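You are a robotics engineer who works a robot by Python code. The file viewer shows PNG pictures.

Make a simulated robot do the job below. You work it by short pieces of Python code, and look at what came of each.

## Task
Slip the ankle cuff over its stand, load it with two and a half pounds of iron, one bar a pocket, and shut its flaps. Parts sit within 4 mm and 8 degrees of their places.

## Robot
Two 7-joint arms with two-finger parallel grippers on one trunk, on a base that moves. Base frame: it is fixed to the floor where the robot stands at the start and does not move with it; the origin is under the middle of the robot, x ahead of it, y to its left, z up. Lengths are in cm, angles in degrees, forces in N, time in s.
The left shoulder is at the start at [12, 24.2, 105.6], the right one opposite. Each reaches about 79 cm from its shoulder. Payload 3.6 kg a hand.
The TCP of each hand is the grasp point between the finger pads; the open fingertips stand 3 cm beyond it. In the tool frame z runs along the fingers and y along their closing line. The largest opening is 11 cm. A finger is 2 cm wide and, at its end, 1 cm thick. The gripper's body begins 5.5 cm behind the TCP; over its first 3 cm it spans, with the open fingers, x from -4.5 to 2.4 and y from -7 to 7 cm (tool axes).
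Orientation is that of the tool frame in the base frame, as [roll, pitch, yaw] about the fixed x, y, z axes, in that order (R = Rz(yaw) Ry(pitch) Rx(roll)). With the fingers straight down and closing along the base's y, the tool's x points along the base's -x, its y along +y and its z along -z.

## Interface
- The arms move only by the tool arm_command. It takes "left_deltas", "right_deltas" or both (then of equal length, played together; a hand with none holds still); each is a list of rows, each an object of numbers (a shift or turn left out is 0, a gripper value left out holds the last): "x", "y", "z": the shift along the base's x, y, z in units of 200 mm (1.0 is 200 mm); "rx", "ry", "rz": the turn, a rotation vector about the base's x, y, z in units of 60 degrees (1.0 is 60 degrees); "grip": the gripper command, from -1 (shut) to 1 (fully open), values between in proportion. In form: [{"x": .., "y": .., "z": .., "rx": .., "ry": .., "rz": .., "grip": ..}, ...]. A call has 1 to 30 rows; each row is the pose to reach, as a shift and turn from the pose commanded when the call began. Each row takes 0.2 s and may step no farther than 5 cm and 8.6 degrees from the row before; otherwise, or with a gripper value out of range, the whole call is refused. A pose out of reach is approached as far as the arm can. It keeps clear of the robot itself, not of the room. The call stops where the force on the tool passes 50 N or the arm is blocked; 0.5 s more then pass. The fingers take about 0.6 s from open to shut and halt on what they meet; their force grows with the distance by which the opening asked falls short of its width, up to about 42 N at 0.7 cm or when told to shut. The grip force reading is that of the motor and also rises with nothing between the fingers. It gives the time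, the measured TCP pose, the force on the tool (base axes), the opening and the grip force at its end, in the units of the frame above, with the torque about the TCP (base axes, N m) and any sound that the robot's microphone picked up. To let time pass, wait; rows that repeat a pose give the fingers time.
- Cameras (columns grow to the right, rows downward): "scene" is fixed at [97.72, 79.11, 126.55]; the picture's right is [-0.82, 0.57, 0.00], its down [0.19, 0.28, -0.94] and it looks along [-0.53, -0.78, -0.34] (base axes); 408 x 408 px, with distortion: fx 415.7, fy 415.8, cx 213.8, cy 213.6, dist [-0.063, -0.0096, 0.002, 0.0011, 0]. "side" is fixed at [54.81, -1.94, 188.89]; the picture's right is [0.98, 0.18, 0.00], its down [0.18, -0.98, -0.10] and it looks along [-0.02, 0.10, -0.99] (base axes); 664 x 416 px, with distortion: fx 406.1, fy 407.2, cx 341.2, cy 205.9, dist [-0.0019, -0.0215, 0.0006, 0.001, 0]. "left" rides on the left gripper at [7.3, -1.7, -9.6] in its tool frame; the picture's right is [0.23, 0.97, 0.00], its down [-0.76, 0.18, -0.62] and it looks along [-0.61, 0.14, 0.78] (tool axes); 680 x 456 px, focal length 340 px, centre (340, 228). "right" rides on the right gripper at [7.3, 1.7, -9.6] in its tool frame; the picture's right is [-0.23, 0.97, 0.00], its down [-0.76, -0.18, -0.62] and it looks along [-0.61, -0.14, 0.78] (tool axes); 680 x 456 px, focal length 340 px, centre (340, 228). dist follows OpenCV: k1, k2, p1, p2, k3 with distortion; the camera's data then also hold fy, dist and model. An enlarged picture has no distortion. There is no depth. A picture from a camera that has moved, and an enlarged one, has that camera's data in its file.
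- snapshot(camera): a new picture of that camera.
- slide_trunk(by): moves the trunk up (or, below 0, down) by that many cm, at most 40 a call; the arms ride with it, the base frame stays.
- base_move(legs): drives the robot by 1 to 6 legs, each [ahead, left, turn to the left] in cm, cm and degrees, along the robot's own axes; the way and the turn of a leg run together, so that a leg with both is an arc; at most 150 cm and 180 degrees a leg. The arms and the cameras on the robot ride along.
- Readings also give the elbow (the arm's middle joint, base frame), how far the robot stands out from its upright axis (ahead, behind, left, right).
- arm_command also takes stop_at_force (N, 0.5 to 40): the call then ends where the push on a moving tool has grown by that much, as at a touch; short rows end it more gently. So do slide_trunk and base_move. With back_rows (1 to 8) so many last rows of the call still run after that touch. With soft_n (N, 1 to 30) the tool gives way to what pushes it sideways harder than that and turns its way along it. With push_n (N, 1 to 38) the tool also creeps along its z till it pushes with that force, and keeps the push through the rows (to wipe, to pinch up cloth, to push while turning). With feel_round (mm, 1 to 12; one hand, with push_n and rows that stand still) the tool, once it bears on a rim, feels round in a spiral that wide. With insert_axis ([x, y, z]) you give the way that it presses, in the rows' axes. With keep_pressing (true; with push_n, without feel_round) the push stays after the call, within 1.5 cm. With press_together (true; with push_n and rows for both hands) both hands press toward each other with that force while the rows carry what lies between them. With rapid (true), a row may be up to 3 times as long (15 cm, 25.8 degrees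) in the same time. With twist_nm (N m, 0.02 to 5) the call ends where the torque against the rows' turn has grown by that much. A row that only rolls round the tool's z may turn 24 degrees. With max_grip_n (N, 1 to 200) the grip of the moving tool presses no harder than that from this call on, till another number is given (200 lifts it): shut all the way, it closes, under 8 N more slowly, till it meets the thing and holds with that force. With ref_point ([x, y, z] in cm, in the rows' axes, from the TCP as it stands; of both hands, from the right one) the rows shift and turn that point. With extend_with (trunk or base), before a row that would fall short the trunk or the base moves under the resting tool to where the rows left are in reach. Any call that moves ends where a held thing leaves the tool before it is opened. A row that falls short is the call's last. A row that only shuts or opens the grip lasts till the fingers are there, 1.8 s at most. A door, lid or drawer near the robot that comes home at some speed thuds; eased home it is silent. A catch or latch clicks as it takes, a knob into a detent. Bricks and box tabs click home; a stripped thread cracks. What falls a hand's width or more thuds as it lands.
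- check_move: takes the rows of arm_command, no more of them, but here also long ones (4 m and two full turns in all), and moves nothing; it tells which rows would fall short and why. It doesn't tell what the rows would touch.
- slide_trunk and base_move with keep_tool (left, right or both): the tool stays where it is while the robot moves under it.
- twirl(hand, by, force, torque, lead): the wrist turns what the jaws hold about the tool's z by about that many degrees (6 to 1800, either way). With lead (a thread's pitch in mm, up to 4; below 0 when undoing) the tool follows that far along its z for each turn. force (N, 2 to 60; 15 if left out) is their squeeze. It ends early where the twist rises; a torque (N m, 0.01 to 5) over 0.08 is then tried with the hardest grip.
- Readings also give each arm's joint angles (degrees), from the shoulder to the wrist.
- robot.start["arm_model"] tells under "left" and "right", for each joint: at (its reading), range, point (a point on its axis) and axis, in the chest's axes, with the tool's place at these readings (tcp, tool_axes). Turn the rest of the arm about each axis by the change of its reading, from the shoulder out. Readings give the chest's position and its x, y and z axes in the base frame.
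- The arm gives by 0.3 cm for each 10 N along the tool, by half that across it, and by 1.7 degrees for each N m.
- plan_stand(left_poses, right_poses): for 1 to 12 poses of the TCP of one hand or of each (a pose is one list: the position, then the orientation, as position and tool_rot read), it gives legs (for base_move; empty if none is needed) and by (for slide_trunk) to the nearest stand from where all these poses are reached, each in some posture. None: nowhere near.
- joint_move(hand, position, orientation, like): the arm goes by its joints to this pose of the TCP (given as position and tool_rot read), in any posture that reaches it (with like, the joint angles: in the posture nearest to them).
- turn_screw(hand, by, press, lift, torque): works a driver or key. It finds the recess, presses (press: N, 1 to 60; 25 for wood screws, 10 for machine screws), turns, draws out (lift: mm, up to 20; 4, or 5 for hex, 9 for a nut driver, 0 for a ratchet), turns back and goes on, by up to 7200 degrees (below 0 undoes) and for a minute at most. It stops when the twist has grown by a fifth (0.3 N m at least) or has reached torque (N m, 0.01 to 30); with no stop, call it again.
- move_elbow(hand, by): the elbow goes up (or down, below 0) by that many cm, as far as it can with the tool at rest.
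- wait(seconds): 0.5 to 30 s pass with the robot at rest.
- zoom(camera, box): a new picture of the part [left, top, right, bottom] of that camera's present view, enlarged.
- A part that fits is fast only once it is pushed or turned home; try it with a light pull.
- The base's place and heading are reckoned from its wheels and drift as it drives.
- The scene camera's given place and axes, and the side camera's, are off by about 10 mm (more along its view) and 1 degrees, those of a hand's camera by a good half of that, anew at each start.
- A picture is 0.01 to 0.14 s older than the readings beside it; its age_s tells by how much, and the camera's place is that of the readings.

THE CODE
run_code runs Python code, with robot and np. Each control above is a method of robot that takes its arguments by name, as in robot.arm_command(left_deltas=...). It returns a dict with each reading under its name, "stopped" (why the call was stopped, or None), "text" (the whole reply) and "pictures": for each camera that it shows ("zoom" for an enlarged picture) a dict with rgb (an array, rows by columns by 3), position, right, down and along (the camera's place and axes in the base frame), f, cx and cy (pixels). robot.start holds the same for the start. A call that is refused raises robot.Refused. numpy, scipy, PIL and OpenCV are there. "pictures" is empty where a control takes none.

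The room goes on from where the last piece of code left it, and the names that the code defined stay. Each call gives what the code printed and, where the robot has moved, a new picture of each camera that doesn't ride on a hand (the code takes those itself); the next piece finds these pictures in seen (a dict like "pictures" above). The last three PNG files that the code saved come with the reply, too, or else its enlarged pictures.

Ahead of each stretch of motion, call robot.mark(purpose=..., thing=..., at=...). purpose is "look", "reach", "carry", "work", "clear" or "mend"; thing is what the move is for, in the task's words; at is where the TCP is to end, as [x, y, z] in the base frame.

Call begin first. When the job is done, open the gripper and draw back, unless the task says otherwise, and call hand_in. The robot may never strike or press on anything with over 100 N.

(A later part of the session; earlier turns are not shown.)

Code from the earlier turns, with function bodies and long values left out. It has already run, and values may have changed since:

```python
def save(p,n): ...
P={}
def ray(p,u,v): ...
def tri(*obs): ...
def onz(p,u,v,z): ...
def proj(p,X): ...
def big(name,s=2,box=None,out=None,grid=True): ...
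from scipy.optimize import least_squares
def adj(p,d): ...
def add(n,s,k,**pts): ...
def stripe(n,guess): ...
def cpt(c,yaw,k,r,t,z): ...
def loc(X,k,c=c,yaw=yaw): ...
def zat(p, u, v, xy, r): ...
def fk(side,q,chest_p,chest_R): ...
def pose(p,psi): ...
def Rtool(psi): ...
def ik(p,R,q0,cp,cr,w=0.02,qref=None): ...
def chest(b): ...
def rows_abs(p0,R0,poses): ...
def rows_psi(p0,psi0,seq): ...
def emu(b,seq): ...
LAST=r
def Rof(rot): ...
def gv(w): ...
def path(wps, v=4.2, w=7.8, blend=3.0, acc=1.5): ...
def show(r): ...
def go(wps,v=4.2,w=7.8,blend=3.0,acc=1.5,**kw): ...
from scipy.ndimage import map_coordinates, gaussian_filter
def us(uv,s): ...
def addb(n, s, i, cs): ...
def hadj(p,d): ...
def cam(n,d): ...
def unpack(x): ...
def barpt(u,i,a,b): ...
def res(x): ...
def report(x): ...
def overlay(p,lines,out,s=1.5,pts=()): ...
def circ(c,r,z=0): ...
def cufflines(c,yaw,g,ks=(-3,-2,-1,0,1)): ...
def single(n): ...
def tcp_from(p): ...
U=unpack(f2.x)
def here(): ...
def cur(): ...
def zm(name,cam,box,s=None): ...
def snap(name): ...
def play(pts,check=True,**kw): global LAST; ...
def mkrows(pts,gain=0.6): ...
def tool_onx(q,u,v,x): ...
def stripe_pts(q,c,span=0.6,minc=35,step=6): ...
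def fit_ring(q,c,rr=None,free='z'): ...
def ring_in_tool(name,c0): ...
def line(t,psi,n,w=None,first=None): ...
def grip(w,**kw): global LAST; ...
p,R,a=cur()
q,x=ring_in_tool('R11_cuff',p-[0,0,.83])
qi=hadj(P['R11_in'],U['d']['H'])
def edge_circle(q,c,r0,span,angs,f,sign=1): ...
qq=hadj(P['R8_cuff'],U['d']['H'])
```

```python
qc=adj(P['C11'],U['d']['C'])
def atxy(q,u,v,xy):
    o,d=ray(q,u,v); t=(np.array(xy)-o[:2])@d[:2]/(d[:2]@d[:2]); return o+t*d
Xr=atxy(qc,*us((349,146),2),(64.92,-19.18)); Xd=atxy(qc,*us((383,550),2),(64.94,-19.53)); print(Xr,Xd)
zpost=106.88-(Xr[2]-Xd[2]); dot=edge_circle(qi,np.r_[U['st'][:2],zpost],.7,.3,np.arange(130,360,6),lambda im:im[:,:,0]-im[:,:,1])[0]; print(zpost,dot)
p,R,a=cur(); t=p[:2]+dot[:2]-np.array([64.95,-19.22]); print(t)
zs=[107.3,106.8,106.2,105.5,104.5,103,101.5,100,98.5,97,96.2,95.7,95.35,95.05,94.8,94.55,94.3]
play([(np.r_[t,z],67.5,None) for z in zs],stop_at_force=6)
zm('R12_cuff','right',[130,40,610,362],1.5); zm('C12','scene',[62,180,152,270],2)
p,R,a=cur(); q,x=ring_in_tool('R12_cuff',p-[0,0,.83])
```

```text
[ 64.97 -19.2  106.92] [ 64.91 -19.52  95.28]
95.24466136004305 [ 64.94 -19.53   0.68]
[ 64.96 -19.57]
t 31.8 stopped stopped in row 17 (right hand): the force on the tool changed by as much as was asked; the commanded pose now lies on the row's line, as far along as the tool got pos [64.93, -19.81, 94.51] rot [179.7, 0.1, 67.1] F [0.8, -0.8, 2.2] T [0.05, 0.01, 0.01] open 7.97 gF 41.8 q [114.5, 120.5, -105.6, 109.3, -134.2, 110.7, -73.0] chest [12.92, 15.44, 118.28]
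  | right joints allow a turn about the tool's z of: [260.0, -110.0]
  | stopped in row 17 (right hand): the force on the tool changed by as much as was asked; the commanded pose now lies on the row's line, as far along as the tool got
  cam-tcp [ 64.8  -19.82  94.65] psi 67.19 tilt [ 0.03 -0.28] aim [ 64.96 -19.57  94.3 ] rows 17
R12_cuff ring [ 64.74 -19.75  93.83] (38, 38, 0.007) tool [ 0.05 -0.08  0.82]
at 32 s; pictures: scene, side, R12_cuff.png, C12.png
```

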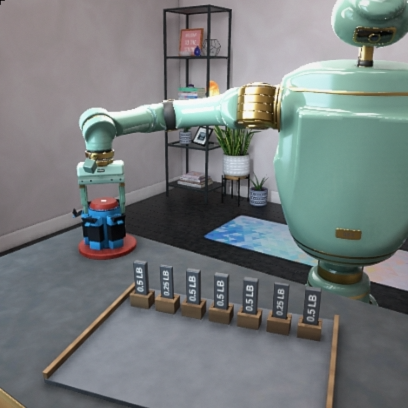

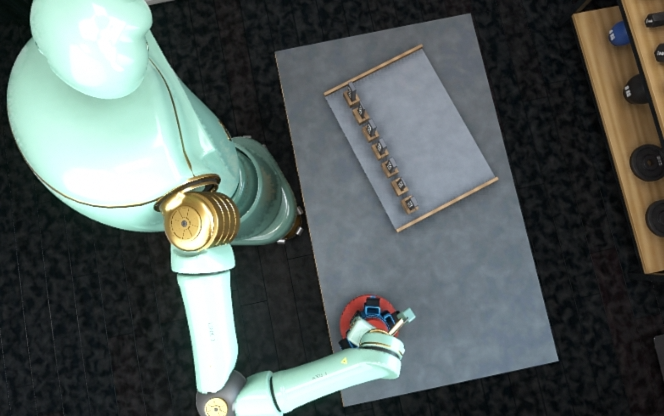

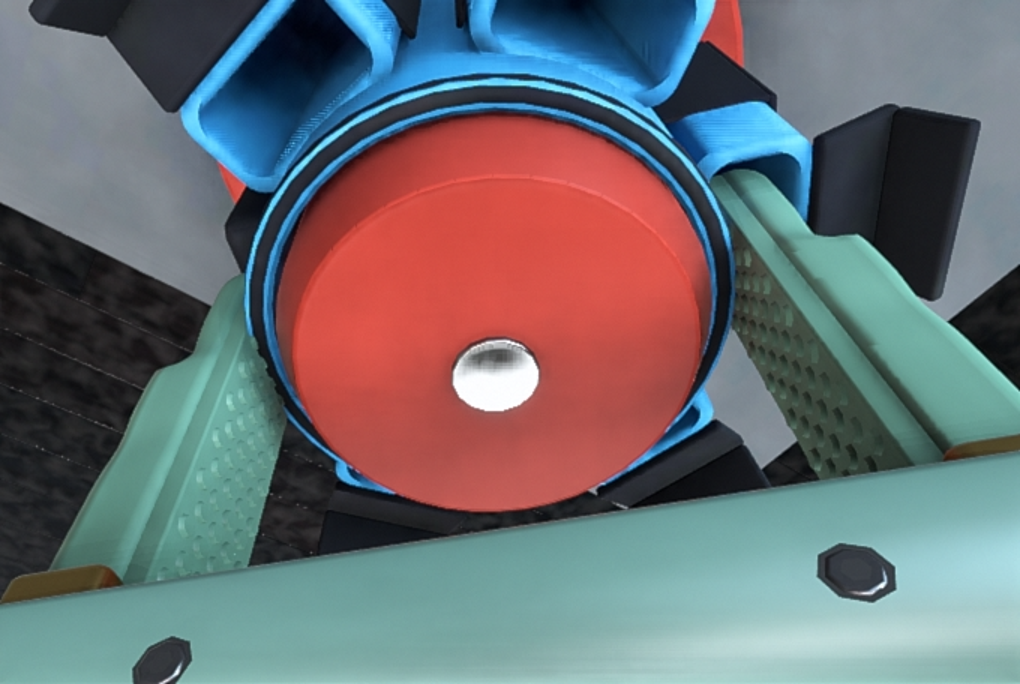

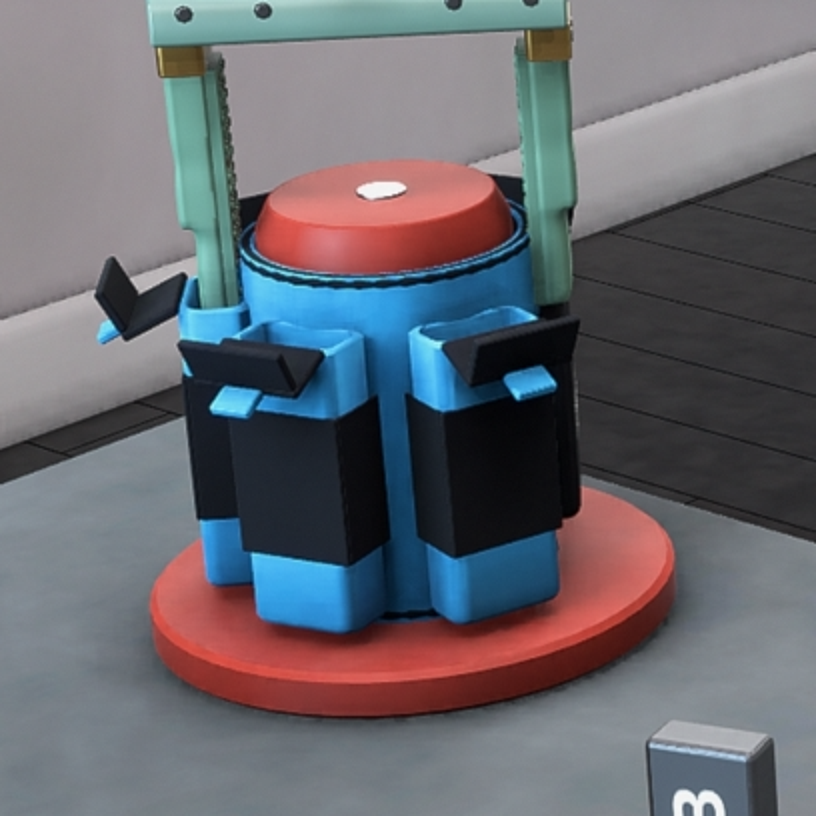

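```python
robot.mark(purpose='clear',thing='ankle cuff',at=[64.8,-19.8,99.0])
grip(8.5)
p,R,a=cur()
def xh(psi): return np.array([np.cos(np.radians(psi)),np.sin(np.radians(psi)),0])
def bar_tcp(i,side):  # side +1: camera outboard at the pocket
    b=U['bar'][i]; return np.r_[b[:2],93.4]+side*0.3*xh(37.5)
t=bar_tcp(6,1)
robot.mark(purpose='reach',thing='0.5 lb iron bar',at=[float(v) for v in t])
go([(p+[0,0,6.5],a,8.5),(t+[0,0,6.0],37.5,3.7),(t,37.5,3.7)],v=4.0,acc=0.9,blend=2.5)
zm('R13','right',[230,60,500,241],1.5); zm('S13','side',[335,290,411,366],1.5); zm('C13','scene',[62,180,152,270],2);
```

```text
t 32.4 stopped None pos [64.95, -19.78, 94.43] rot [179.8, 0.1, 67.1] F [-0.2, -0.1, -0.2] T [-0.04, 0.0, -0.03] open 8.54 gF 0.0 q [114.5, 120.4, -105.7, 109.4, -134.1, 110.6, -73.0] chest [12.87, 15.4, 118.34]
  | right joints allow a turn about the tool's z of: [260.0, -110.0]
t 35.7 stopped None pos [69.92, 12.25, 93.64] rot [179.6, -0.1, 37.6] F [0.2, -0.2, -1.0] T [0.01, 0.01, 0.02] open 3.66 gF 0.1 q [102.6, 67.6, -105.8, 100.6, -118.9, 93.3, 7.4] chest [12.8, 15.47, 118.65]
  | right joints allow a turn about the tool's z of: [170.0, -180.0]
  cam-tcp [69.95 12.22 93.61] psi 37.57 tilt [ 0.07 -0.23] aim [70.03 12.29 93.4 ] rows 15
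at 36 s; pictures: scene, side, R13.png, S13.png, C13.png
```

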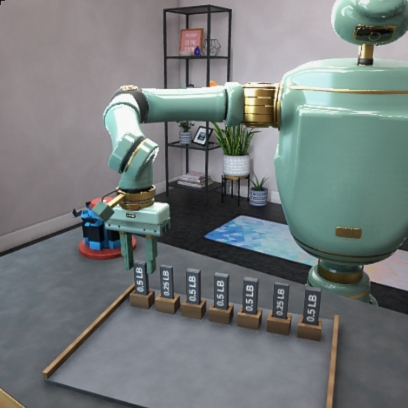

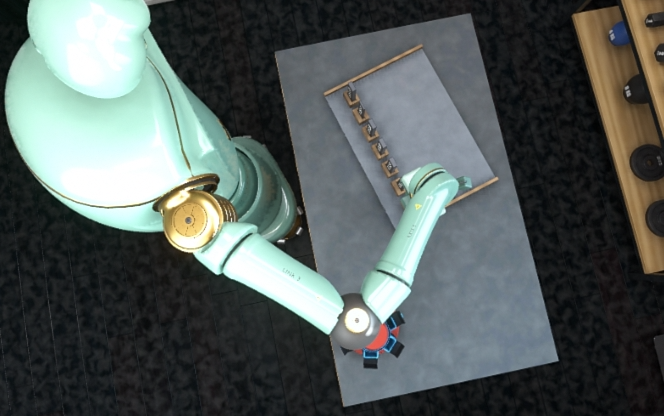

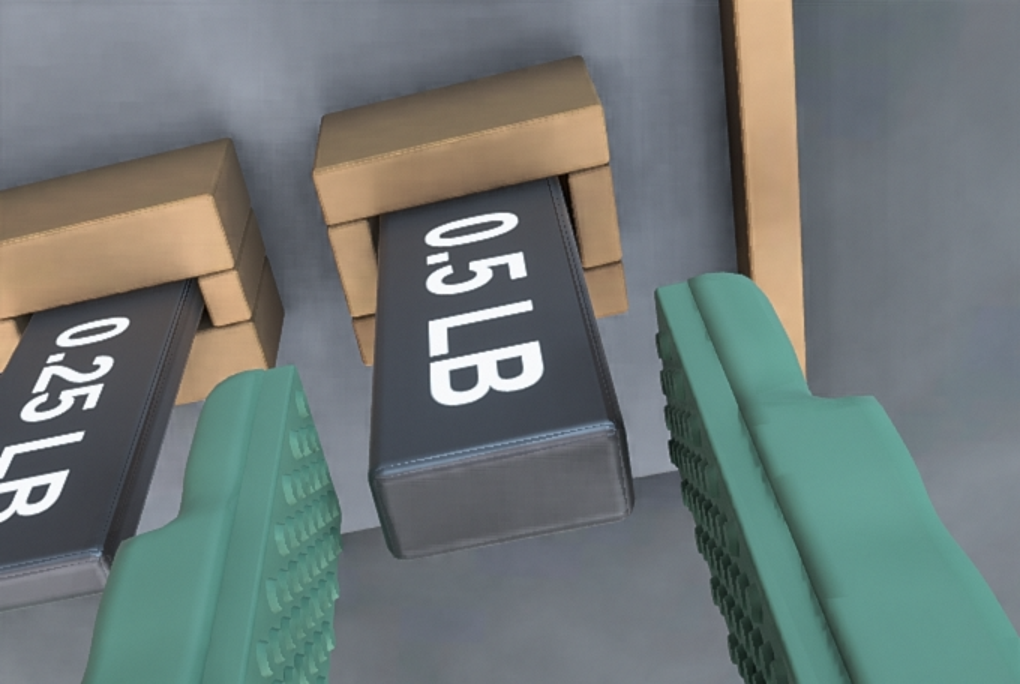

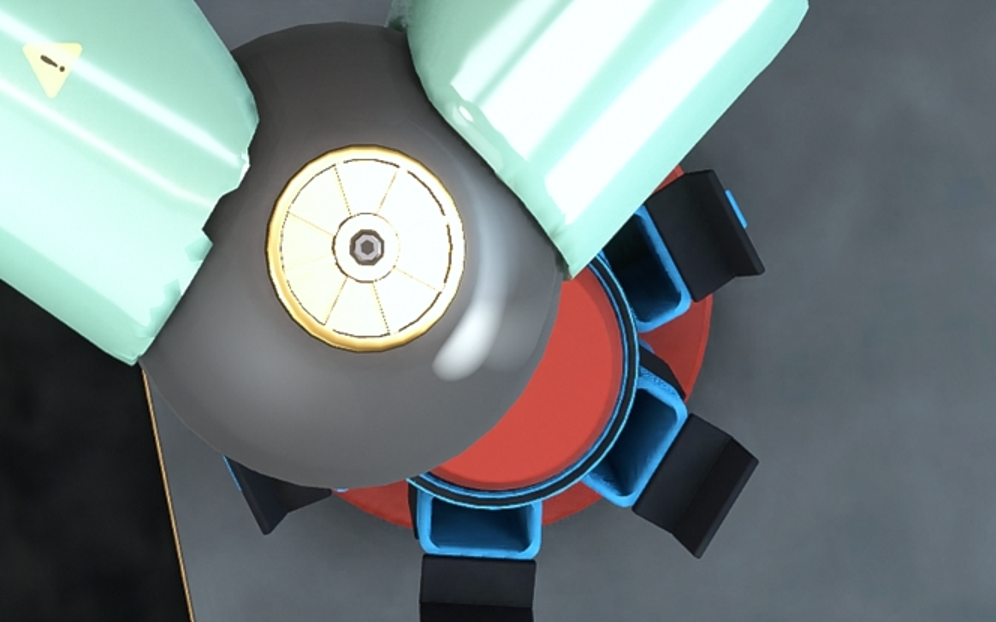

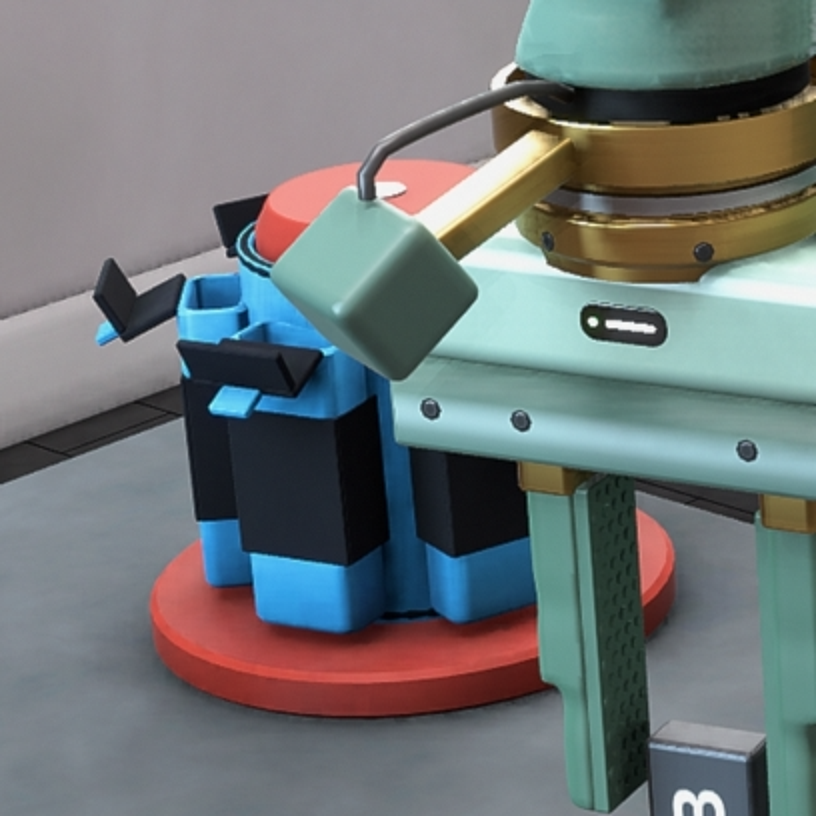

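```python
def totool(q,X): return (np.array(X)-q['tcp'])@q['R']
q=hadj(P['R13'],U['d']['H'])
for z in (92.0,92.15,92.3):
    T=totool(q,[onz(q,*us(uv,1.5),z) for uv in [(369,474),(624,424),(634,514),(394,560)]]); print(z,T.mean(0),'w',(T[1]-T[0])[:2],(T[2]-T[3])[:2],'t',(T[0]-T[3])[:2],(T[1]-T[2])[:2])
for uv in [(294,364),(655,290)]: print(tool_onx(q,*us(uv,1.5),1.0))
zm('C13b','scene',[120,250,170,300],2);
```

```text
92.0 [-0.23  0.05  1.61] w [-0.01  2.55] [0.01 2.52] t [ 1.07 -0.  ] [1.06 0.03]
92.15 [-0.13  0.06  1.46] w [-0.01  2.52] [0.01 2.49] t [ 1.06 -0.  ] [1.04 0.03]
92.3 [-0.04  0.07  1.31] w [-0.01  2.48] [0.01 2.46] t [ 1.04 -0.  ] [1.03 0.03]
[ 1.   -1.91  2.98]
[1.   1.9  2.93]
at 36 s; pictures: C13b.png
```

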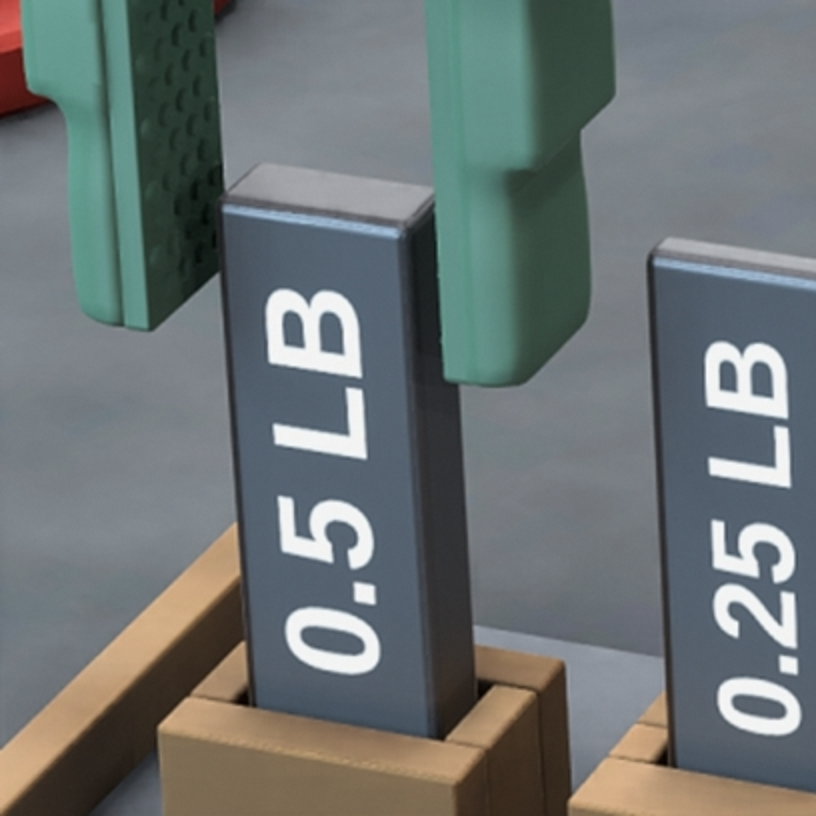

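```python
def scene_ref(name,refs):
    # shift the scene camera so that known points fall on their pixels
    q0=adj(P[name],U['d']['C'])
    s=least_squares(lambda e:np.r_[np.concatenate([proj(adj(q0,np.r_[e,0,0,0]),X)[0]-uv for X,uv in refs]),e*2],np.zeros(3)); print('shift',s.x,s.fun[:-3]); return adj(q0,np.r_[s.x,0,0,0])
qc=scene_ref('C13b',[(q['tcp']+q['R']@np.array([1,1.9,2.96]),us((152,331),2)),(q['tcp']+q['R']@np.array([1,-1.9,2.96]),us((445,381),2))])
for a_,b2 in [((624,424),(222,205)),((369,474),(403,232)),((634,514),(258,163)),((394,560),(434,187))]:
    X,e=tri((q,*us(a_,1.5)),(qc,*us(b2,2))); print(totool(q,X),X,e)
```

```text
shift [ 0.1   0.06 -0.03] [-0.22  0.37  0.21 -0.36]
[0.31 1.3  1.56] [70.99 11.37 92.06] [0.04, 0.04]
[ 0.44 -1.17  1.42] [69.58 13.41 92.19] [0.02, 0.02]
[-0.63  1.29  1.43] [70.24 10.8  92.19] [0.0, 0.0]
[-0.49 -1.13  1.27] [68.87 12.81 92.34] [0.04, 0.04]
at 36 s; pictures: none, as the robot has not moved
```

```python
p,R,a=cur(); t=p+R@np.array([0.2,0.07,0.22])
play([(t,37.5,None),(t,37.5,0.0)])
zm('R14','right',[230,60,500,241],1.5)
robot.mark(purpose='carry',thing='0.5 lb iron bar',at=[68.8,-16.7,95.5])
p,R,a=cur()
play([(p+[0,0,dz],a,None) for dz in (0.4,1.2,2.0)])
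zm('R15','right',[230,60,500,241],1.5);
```

```text
t 36.6 stopped None pos [70.07, 12.3, 93.37] rot [179.9, 0.1, 37.6] F [-1.0, -0.5, 1.7] T [-0.02, 0.07, -0.03] open 2.54 gF 42.4 q [102.3, 67.3, -105.7, 100.1, -118.7, 93.0, 7.3] chest [12.77, 15.47, 118.65]
  | right joints allow a turn about the tool's z of: [170.0, -180.0]
  cam-tcp [70.02 12.28 93.35] psi 37.72 tilt [ 0.01 -0.24] aim [70.15 12.28 93.39] rows 2
t 38.1 stopped None pos [70.2, 12.33, 95.31] rot [-179.7, 0.0, 37.6] F [-0.5, -1.4, -2.0] T [-0.11, 0.1, 0.01] open 2.54 gF 42.4 q [104.5, 68.0, -105.0, 100.5, -118.2, 96.0, 5.4] chest [12.79, 15.46, 118.65]
  | right joints allow a turn about the tool's z of: [170.0, -180.0]
  cam-tcp [70.18 12.35 95.35] psi 37.67 tilt [-0.27  0.31] aim [70.02 12.28 95.35] rows 3
at 38 s; pictures: scene, side, R14.png, R15.png
```

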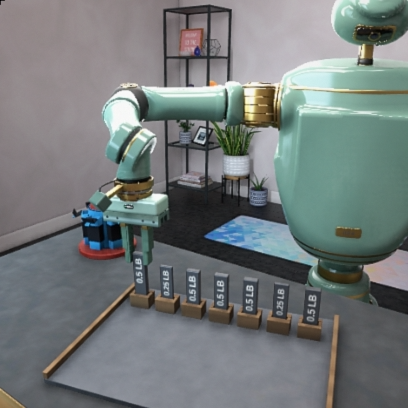

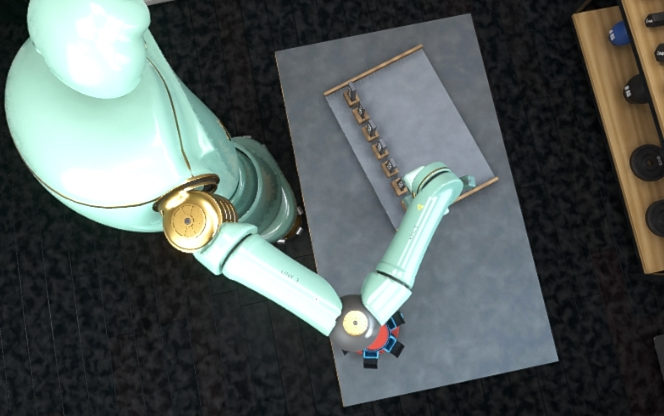

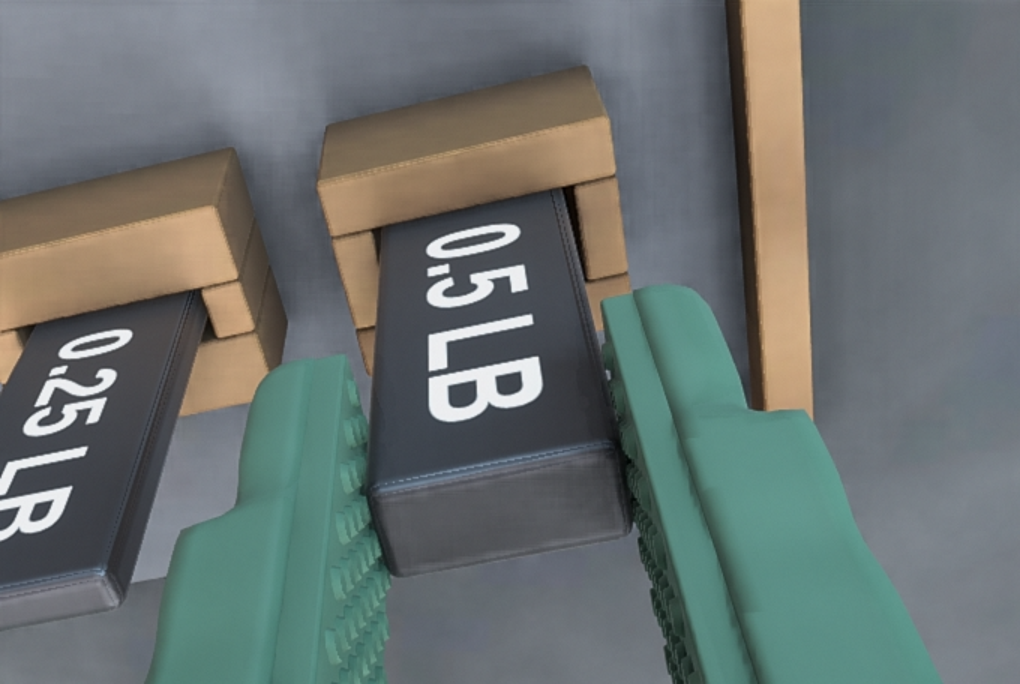

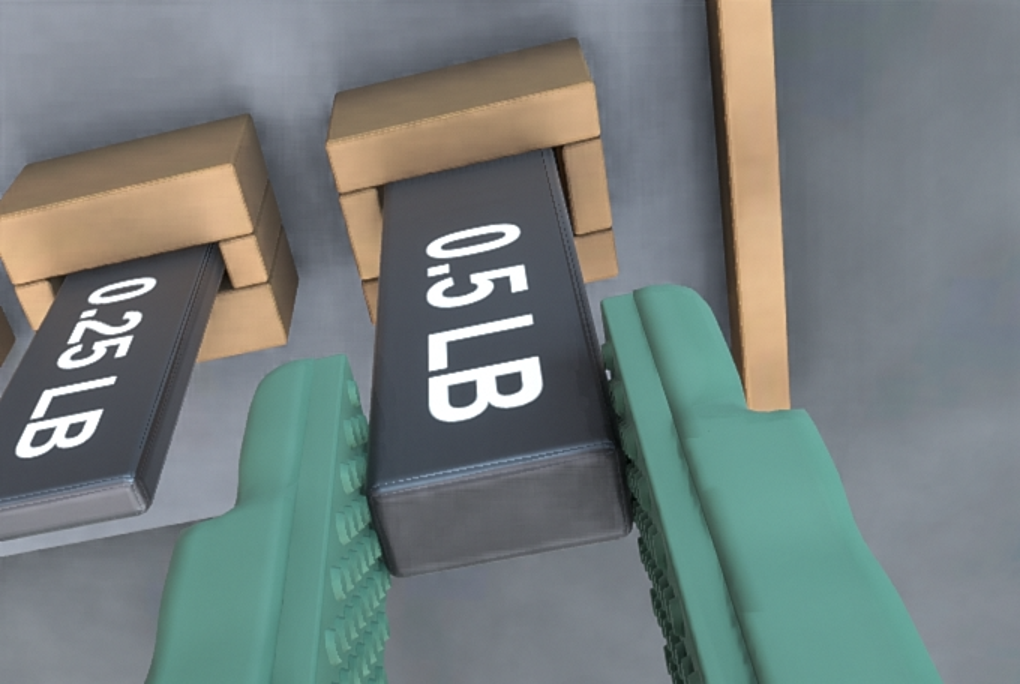

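```python
CU=np.array([64.8,-19.75,93.8]); CY=37.2; RPK=4.775
def pocket(k,c=None,y=None):
    c=CU if c is None else c; y=CY if y is None else y; return cpt(c,y,k,RPK,0,-1.5)
def pocketlines(c,y,k):
    return [[cpt(c,y,k,r,t,-1.5) for r,t in [(4.05,-1.45),(5.5,-1.45),(5.5,1.45),(4.05,1.45),(4.05,-1.45)]]]
KS=(1,0,-1,-2,-3)
p,R,a=cur(); t=pocket(0)+0.2*xh(37.2); t[2]=104.9
go([(p+[0,0,8],37.5),(t+[0.2,4,1.3],37.2),(t,37.2)],v=4.0,acc=1.0,blend=3.5)
zm('R16','right',[215,20,515,221],1.5); zm('C16','scene',[62,165,152,255],2)
q=hadj(P['R16'],U['d']['H'])
def barbox(q,x,y=0,ztop=1.2,L=9.25,w=1.275,th=.58):
    f=lambda a,b,z:q['tcp']+q['R']@np.array([x+a*th,y+b*w,z])
    return [[f(a,b,z) for a,b in [(1,1),(1,-1),(-1,-1),(-1,1),(1,1)]] for z in (ztop,ztop+L)]
overlay(q,cufflines(CU,CY,U['g'])+pocketlines(CU,CY,0)+barbox(q,-.2),'z1.png')
```

```text
t 41.2 stopped None pos [68.86, -16.79, 104.81] rot [179.9, -0.1, 37.2] F [0.1, -0.3, -1.6] T [-0.02, 0.03, 0.0] open 2.54 gF 42.0 q [115.0, 109.1, -91.0, 102.9, -141.2, 133.1, -52.7] chest [12.74, 15.47, 118.68]
  | right joints allow a turn about the tool's z of: [240.0, -130.0]
  cam-tcp [ 68.85 -16.79 104.79] psi 37.29 tilt [ 0.17 -0.01] aim [ 68.76 -16.74 104.9 ] rows 13
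at 41 s; pictures: scene, side, R16.png, C16.png, z1.png
```

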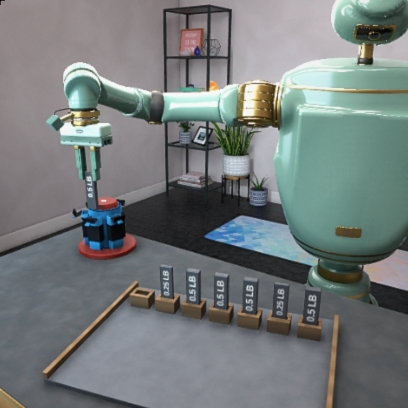

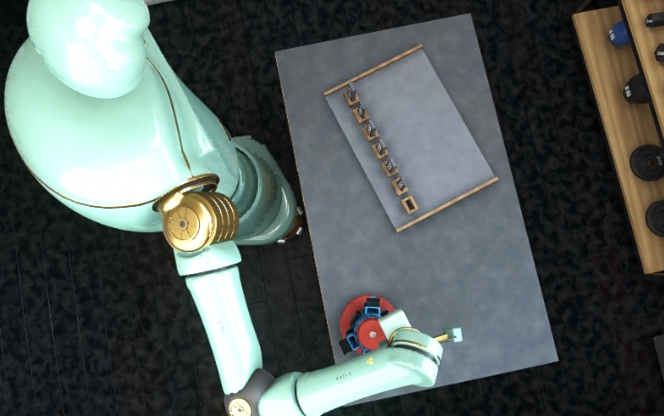

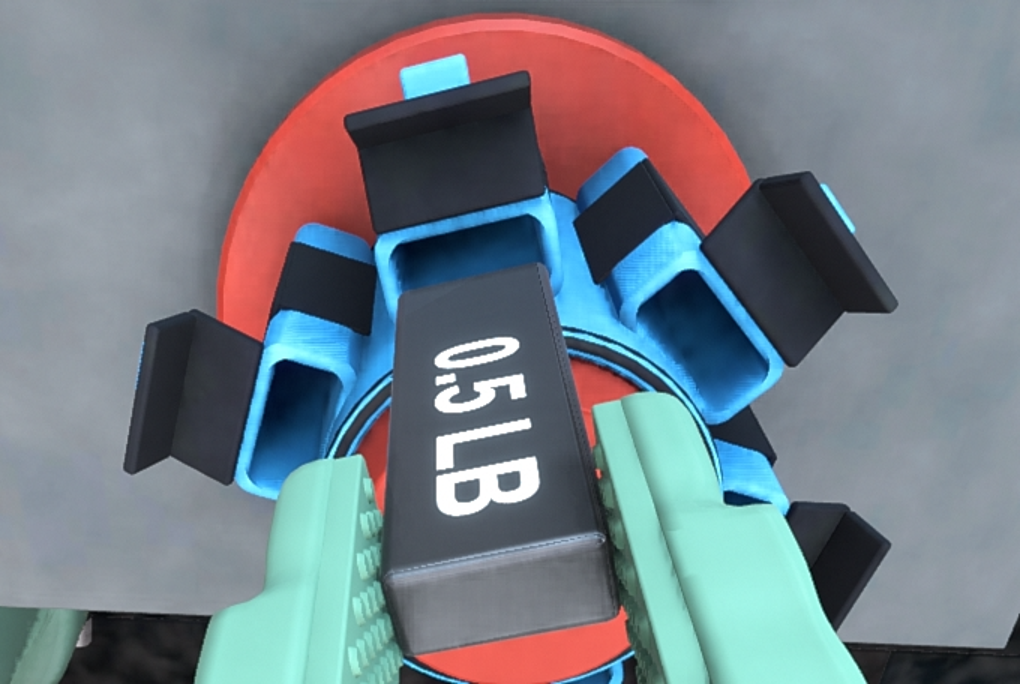

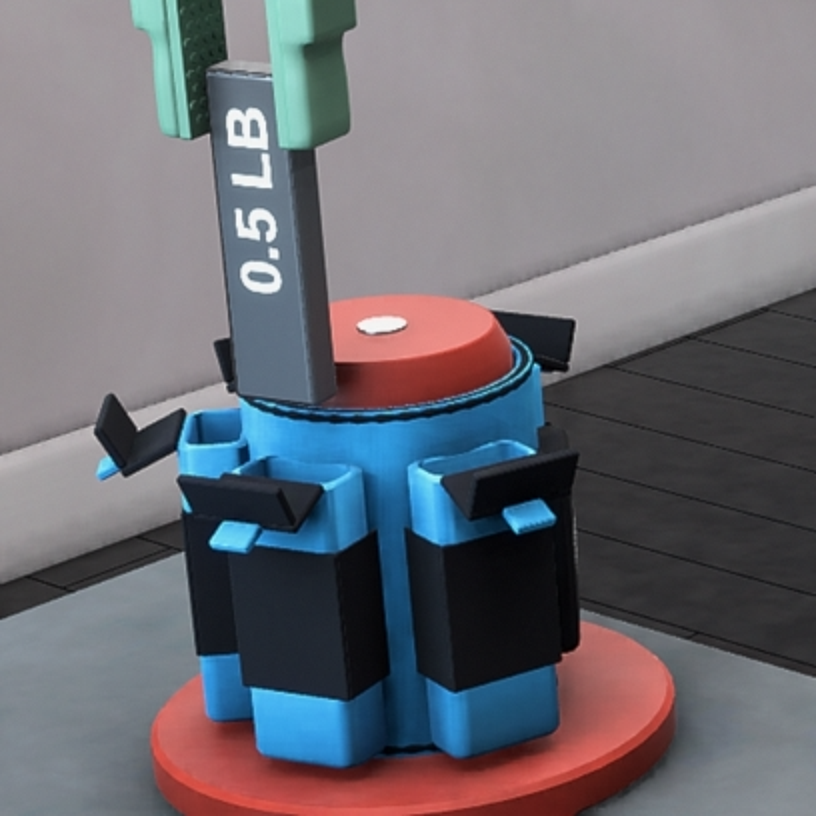

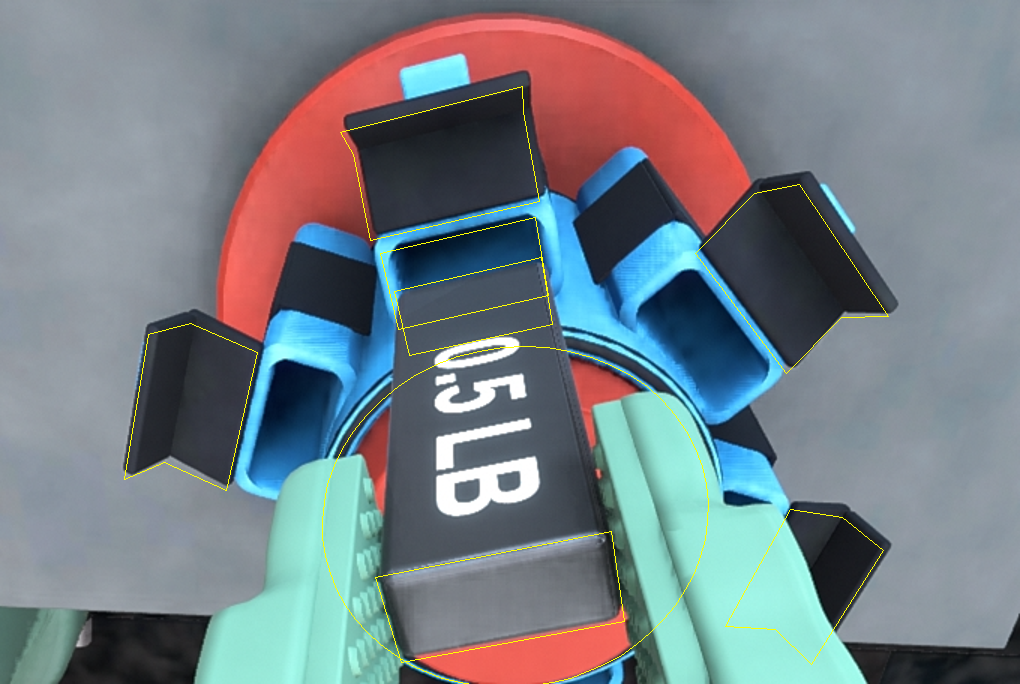

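```python
def fit_cuff(q,picks,s=1.5,c0=None,y0=None,zs=0.15):
    c0=CU if c0 is None else c0; y0=CY if y0 is None else y0
    def r(x):
        o=[]
        for k,d in picks.items():
            for key,uv in d.items():
                rr_,z,w=U['g'][key[0]]; o+=list(proj(q,cpt(x[:3],x[3],k,rr_,w if key[1]=='p' else -w,z))[0]-us(uv,s))
        return np.r_[o,(x[2]-c0[2])/zs]
    f=least_squares(r,np.r_[c0,y0],loss='soft_l1'); print('cuff',f.x,'rms px',np.sqrt(np.mean(f.fun**2)).round(2)); return f.x[:3],f.x[3]
c1,y1=fit_cuff(q,{0:dict(Ap=(375,235),Am=(548,193),Cp=(346,122),Cm=(528,76),Dp=(402,71),Dm=(465,55)),1:dict(Am=(263,344),Ap=(232,485),Cm=(150,325),Cp=(128,471),Bm=(197,316),Bp=(169,456)),-1:dict(Ap=(701,246),Am=(794,367),Cp=(808,175),Cm=(894,309),Bp=(759,188),Bm=(845,311)),-2:dict(Ap=(791,503),Cp=(888,543))})
for nm,uv,k in [('outer',(465,228),0),('+',(394,272),0),('-',(541,238),0),('outer',(257,420),1),('inner',(336,410),1),('-',(305,364),1),('outer',(740,325),-1),('inner',(668,365),-1),('+',(665,287),-1),('-',(740,395),-1)]:
    print(k,nm,loc(onz(q,*us(uv,1.5),c1[2]-1.5),k,c1,y1))
qc=scene_ref('C16',[(q['tcp']+q['R']@np.array([1,1.32,2.96]),us((191,139),2)),(q['tcp']+q['R']@np.array([1,-1.32,2.96]),us((280,149),2))])
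for a_,b2 in [((543,261),(236,398)),((398,295),(318,405)),((607,531),(207,69))]:
    X,e=tri((q,*us(a_,1.5)),(qc,*us(b2,2))); print('tool',totool(q,X),'cuff',loc(X,0,c1,y1),e)
```

```text
cuff [ 64.95 -19.78  93.73  37.09] rms px 1.01
0 outer [ 5.48 -0.04 -1.5 ]
0 + [ 4.99  1.41 -1.5 ]
0 - [ 5.   -1.37 -1.5 ]
1 outer [ 5.53  0.03 -1.5 ]
1 inner [ 4.06 -0.65 -1.5 ]
1 - [ 4.88 -1.4  -1.5 ]
-1 outer [ 5.48 -0.2  -1.5 ]
-1 inner [ 4.    0.08 -1.5 ]
-1 + [ 4.84  1.37 -1.5 ]
-1 - [ 4.7 -1.4 -1.5]
shift [ 0.07 -0.06 -0.14] [ 0.62  0.39 -0.63 -0.36]
tool [ 0.33  1.27 10.36] cuff [ 5.27 -1.26  0.7 ] [0.02, 0.02]
tool [ 0.31 -1.25 10.31] cuff [5.24 1.27 0.75] [0.05, 0.05]
tool [0.35 1.19 1.21] cuff [ 5.27 -1.16  9.86] [0.06, 0.06]
at 41 s; pictures: none, as the robot has not moved
```

```python
def insert(dxy,psi,zend,f=6):
    p,R,a=cur(); t=p[:2]+np.array(dxy)[:2]; z0=p[2]
    zs=[z0-.3,z0-.9,z0-1.5,z0-2.0,z0-2.4,z0-2.8,z0-3.5]+list(np.linspace(z0-4.5,zend+.9,4))+[zend+.35,zend]
    return play([(np.r_[t,z],psi,None) for z in zs],stop_at_force=f)
insert(0.04*xh(37.1),37.15,95.4)
zm('R17','right',[190,70,540,305],1.5); zm('C17','scene',[70,180,140,250],2);
```

```text
t 45.5 stopped None pos [68.86, -16.67, 95.5] rot [179.9, -0.2, 37.2] F [0.4, -0.6, -0.5] T [-0.03, -0.05, -0.03] open 2.54 gF 41.4 q [119.6, 111.9, -109.7, 103.5, -133.9, 111.5, -40.6] chest [12.94, 15.4, 118.46]
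  | right joints allow a turn about the tool's z of: [230.0, -140.0]
  cam-tcp [ 68.77 -16.77  95.46] psi 37.23 tilt [0.12 0.09] aim [ 68.88 -16.77  95.4 ] rows 13
at 46 s; pictures: scene, side, R17.png, C17.png
```

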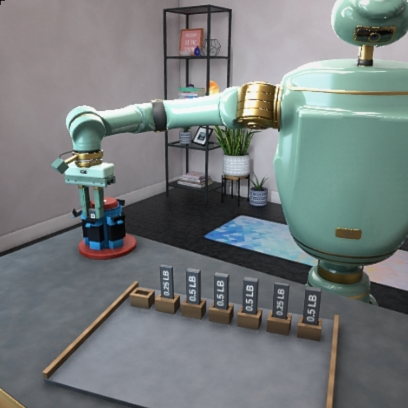

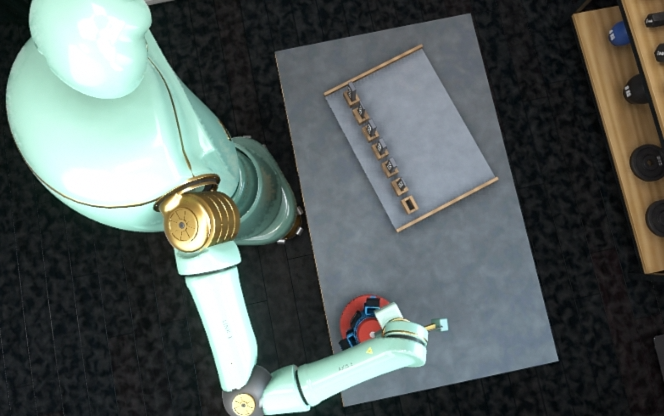

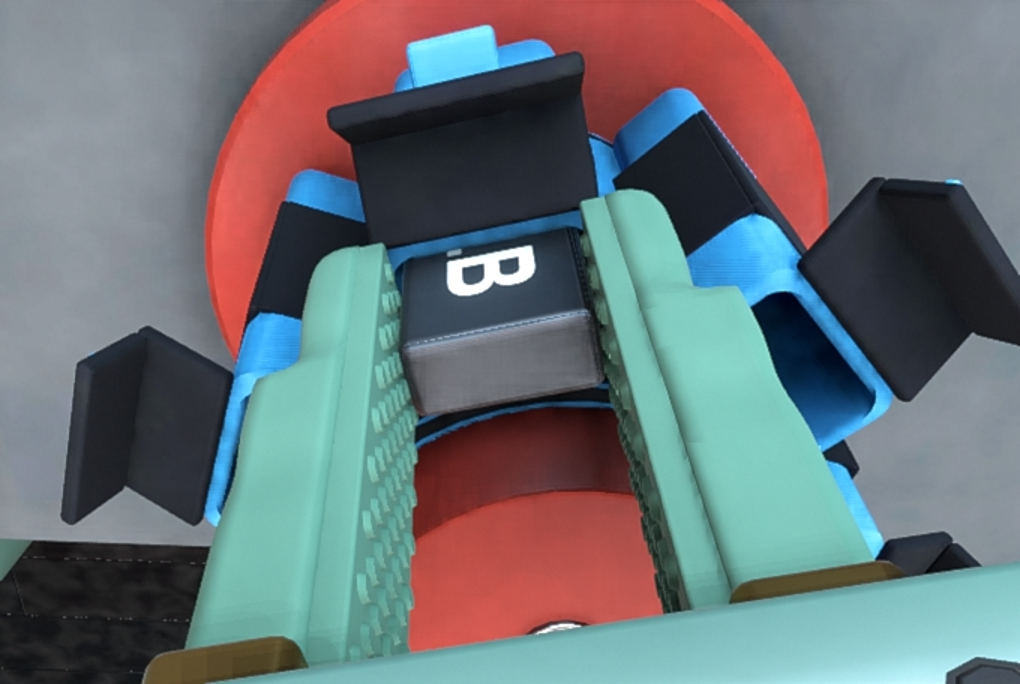

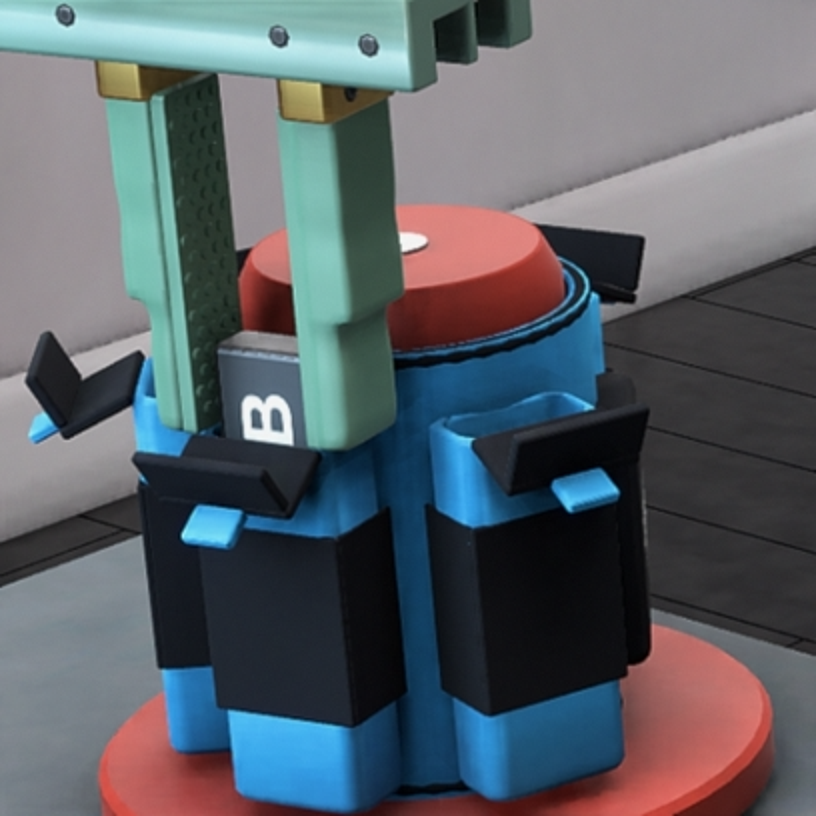

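```python
robot.mark(purpose='clear',thing='0.5 lb iron bar',at=[68.8,-16.8,99.5])
grip(3.5)
zm('R18','right',[190,70,540,305],1.5); zm('C18','scene',[70,180,140,250],2);
```

```text
t 46.7 stopped None pos [68.79, -16.74, 95.37] rot [179.8, -0.1, 36.8] F [0.3, 0.5, 0.4] T [0.0, -0.02, 0.03] open 3.55 gF 0.0 q [119.6, 112.0, -109.8, 103.7, -133.9, 111.5, -40.1] chest [12.95, 15.4, 118.45]
  | right joints allow a turn about the tool's z of: [230.0, -140.0]
at 47 s; pictures: scene, side, R18.png, C18.png
```

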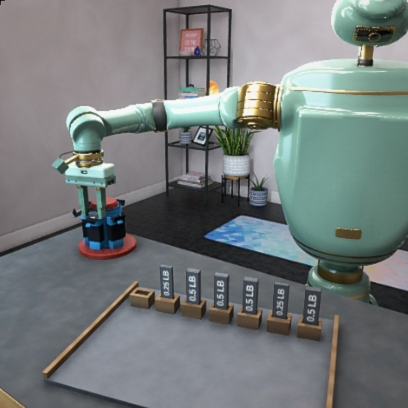

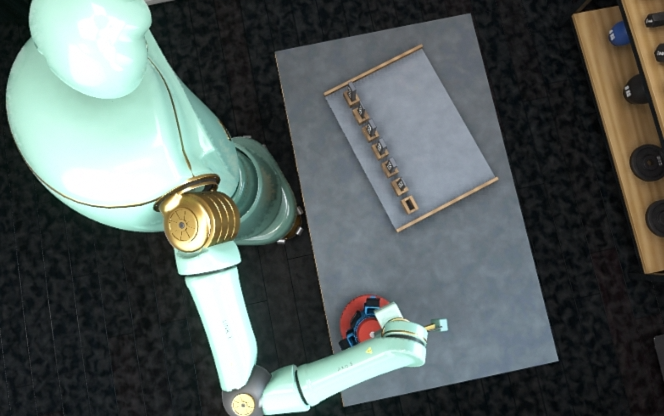

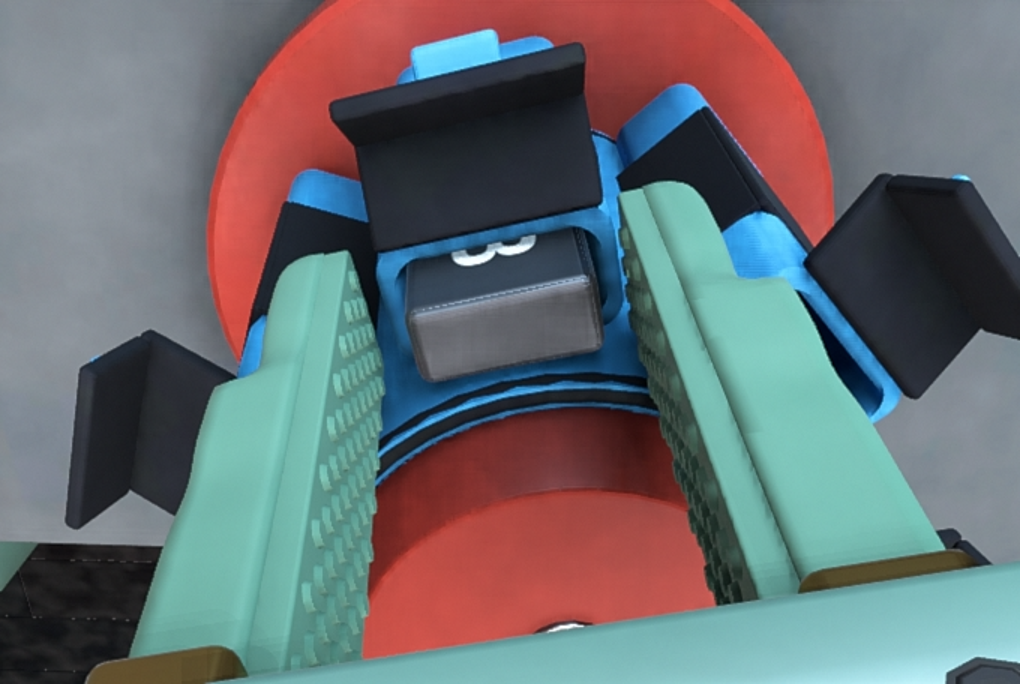

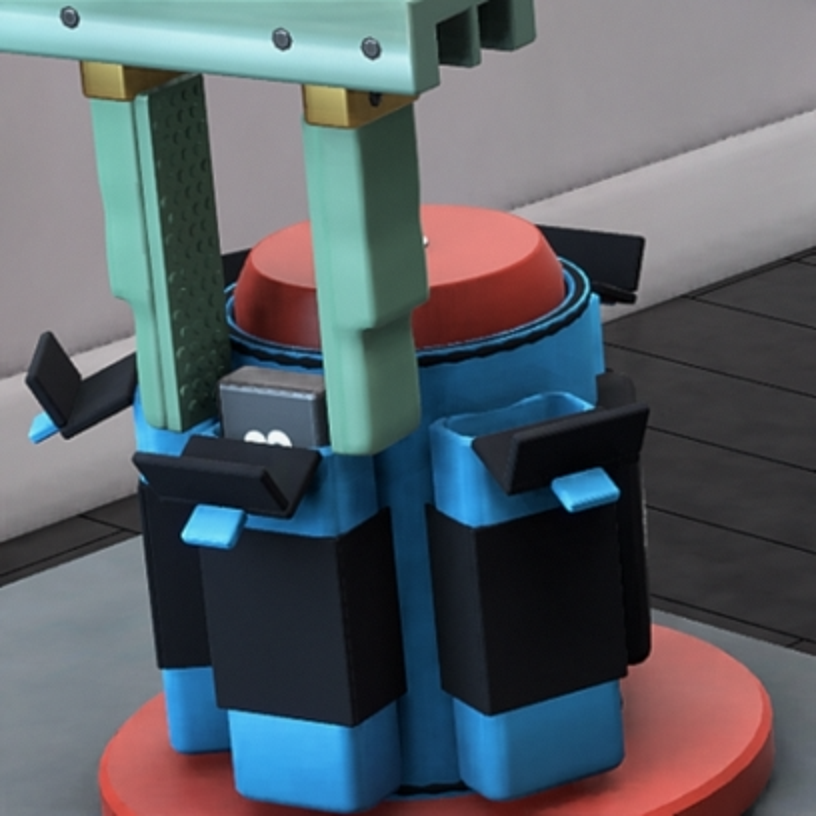

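```python
BOFF=np.array([0.12,0.0,0.0])
def bar_tcp(i,side): return np.r_[U['bar'][i][:2],93.5]+BOFF+side*0.25*xh(37.5)
def to_bar(i,side,name):
    p,R,a=cur(); t=bar_tcp(i,side)
    robot.mark(purpose='reach',thing='0.5 lb iron bar',at=[float(v) for v in t])
    go([(p+[0,0,5.5],a,3.55),(t+[0,0,5.5],37.5,3.55),(t,37.5,3.55)],v=4.4,w=8.2,acc=1.1,blend=2.5)
    zm(name,'right',[230,60,500,241],1.5); q=hadj(P[name],U['d']['H'])
    overlay(q,barbox(q,-0.25*side,0,q['tcp'][2]-92.17,th=.54,w=1.26)[:1],name+'.png'); return q
q=to_bar(4,1,'R19')
```

```text
t 49.9 stopped None pos [63.4, 20.55, 93.52] rot [-179.9, 0.0, 37.5] F [-0.1, -0.4, -0.8] T [0.03, 0.02, -0.03] open 3.55 gF 0.1 q [107.4, 54.7, -112.2, 106.2, -115.0, 88.5, 26.9] chest [12.96, 15.39, 118.59]
  | right joints allow a turn about the tool's z of: [150.0, -200.0]
  cam-tcp [63.35 20.66 93.65] psi 37.64 tilt [-0.15 -0.17] aim [63.57 20.78 93.5 ] rows 14
at 50 s; pictures: scene, side, R19.png
```

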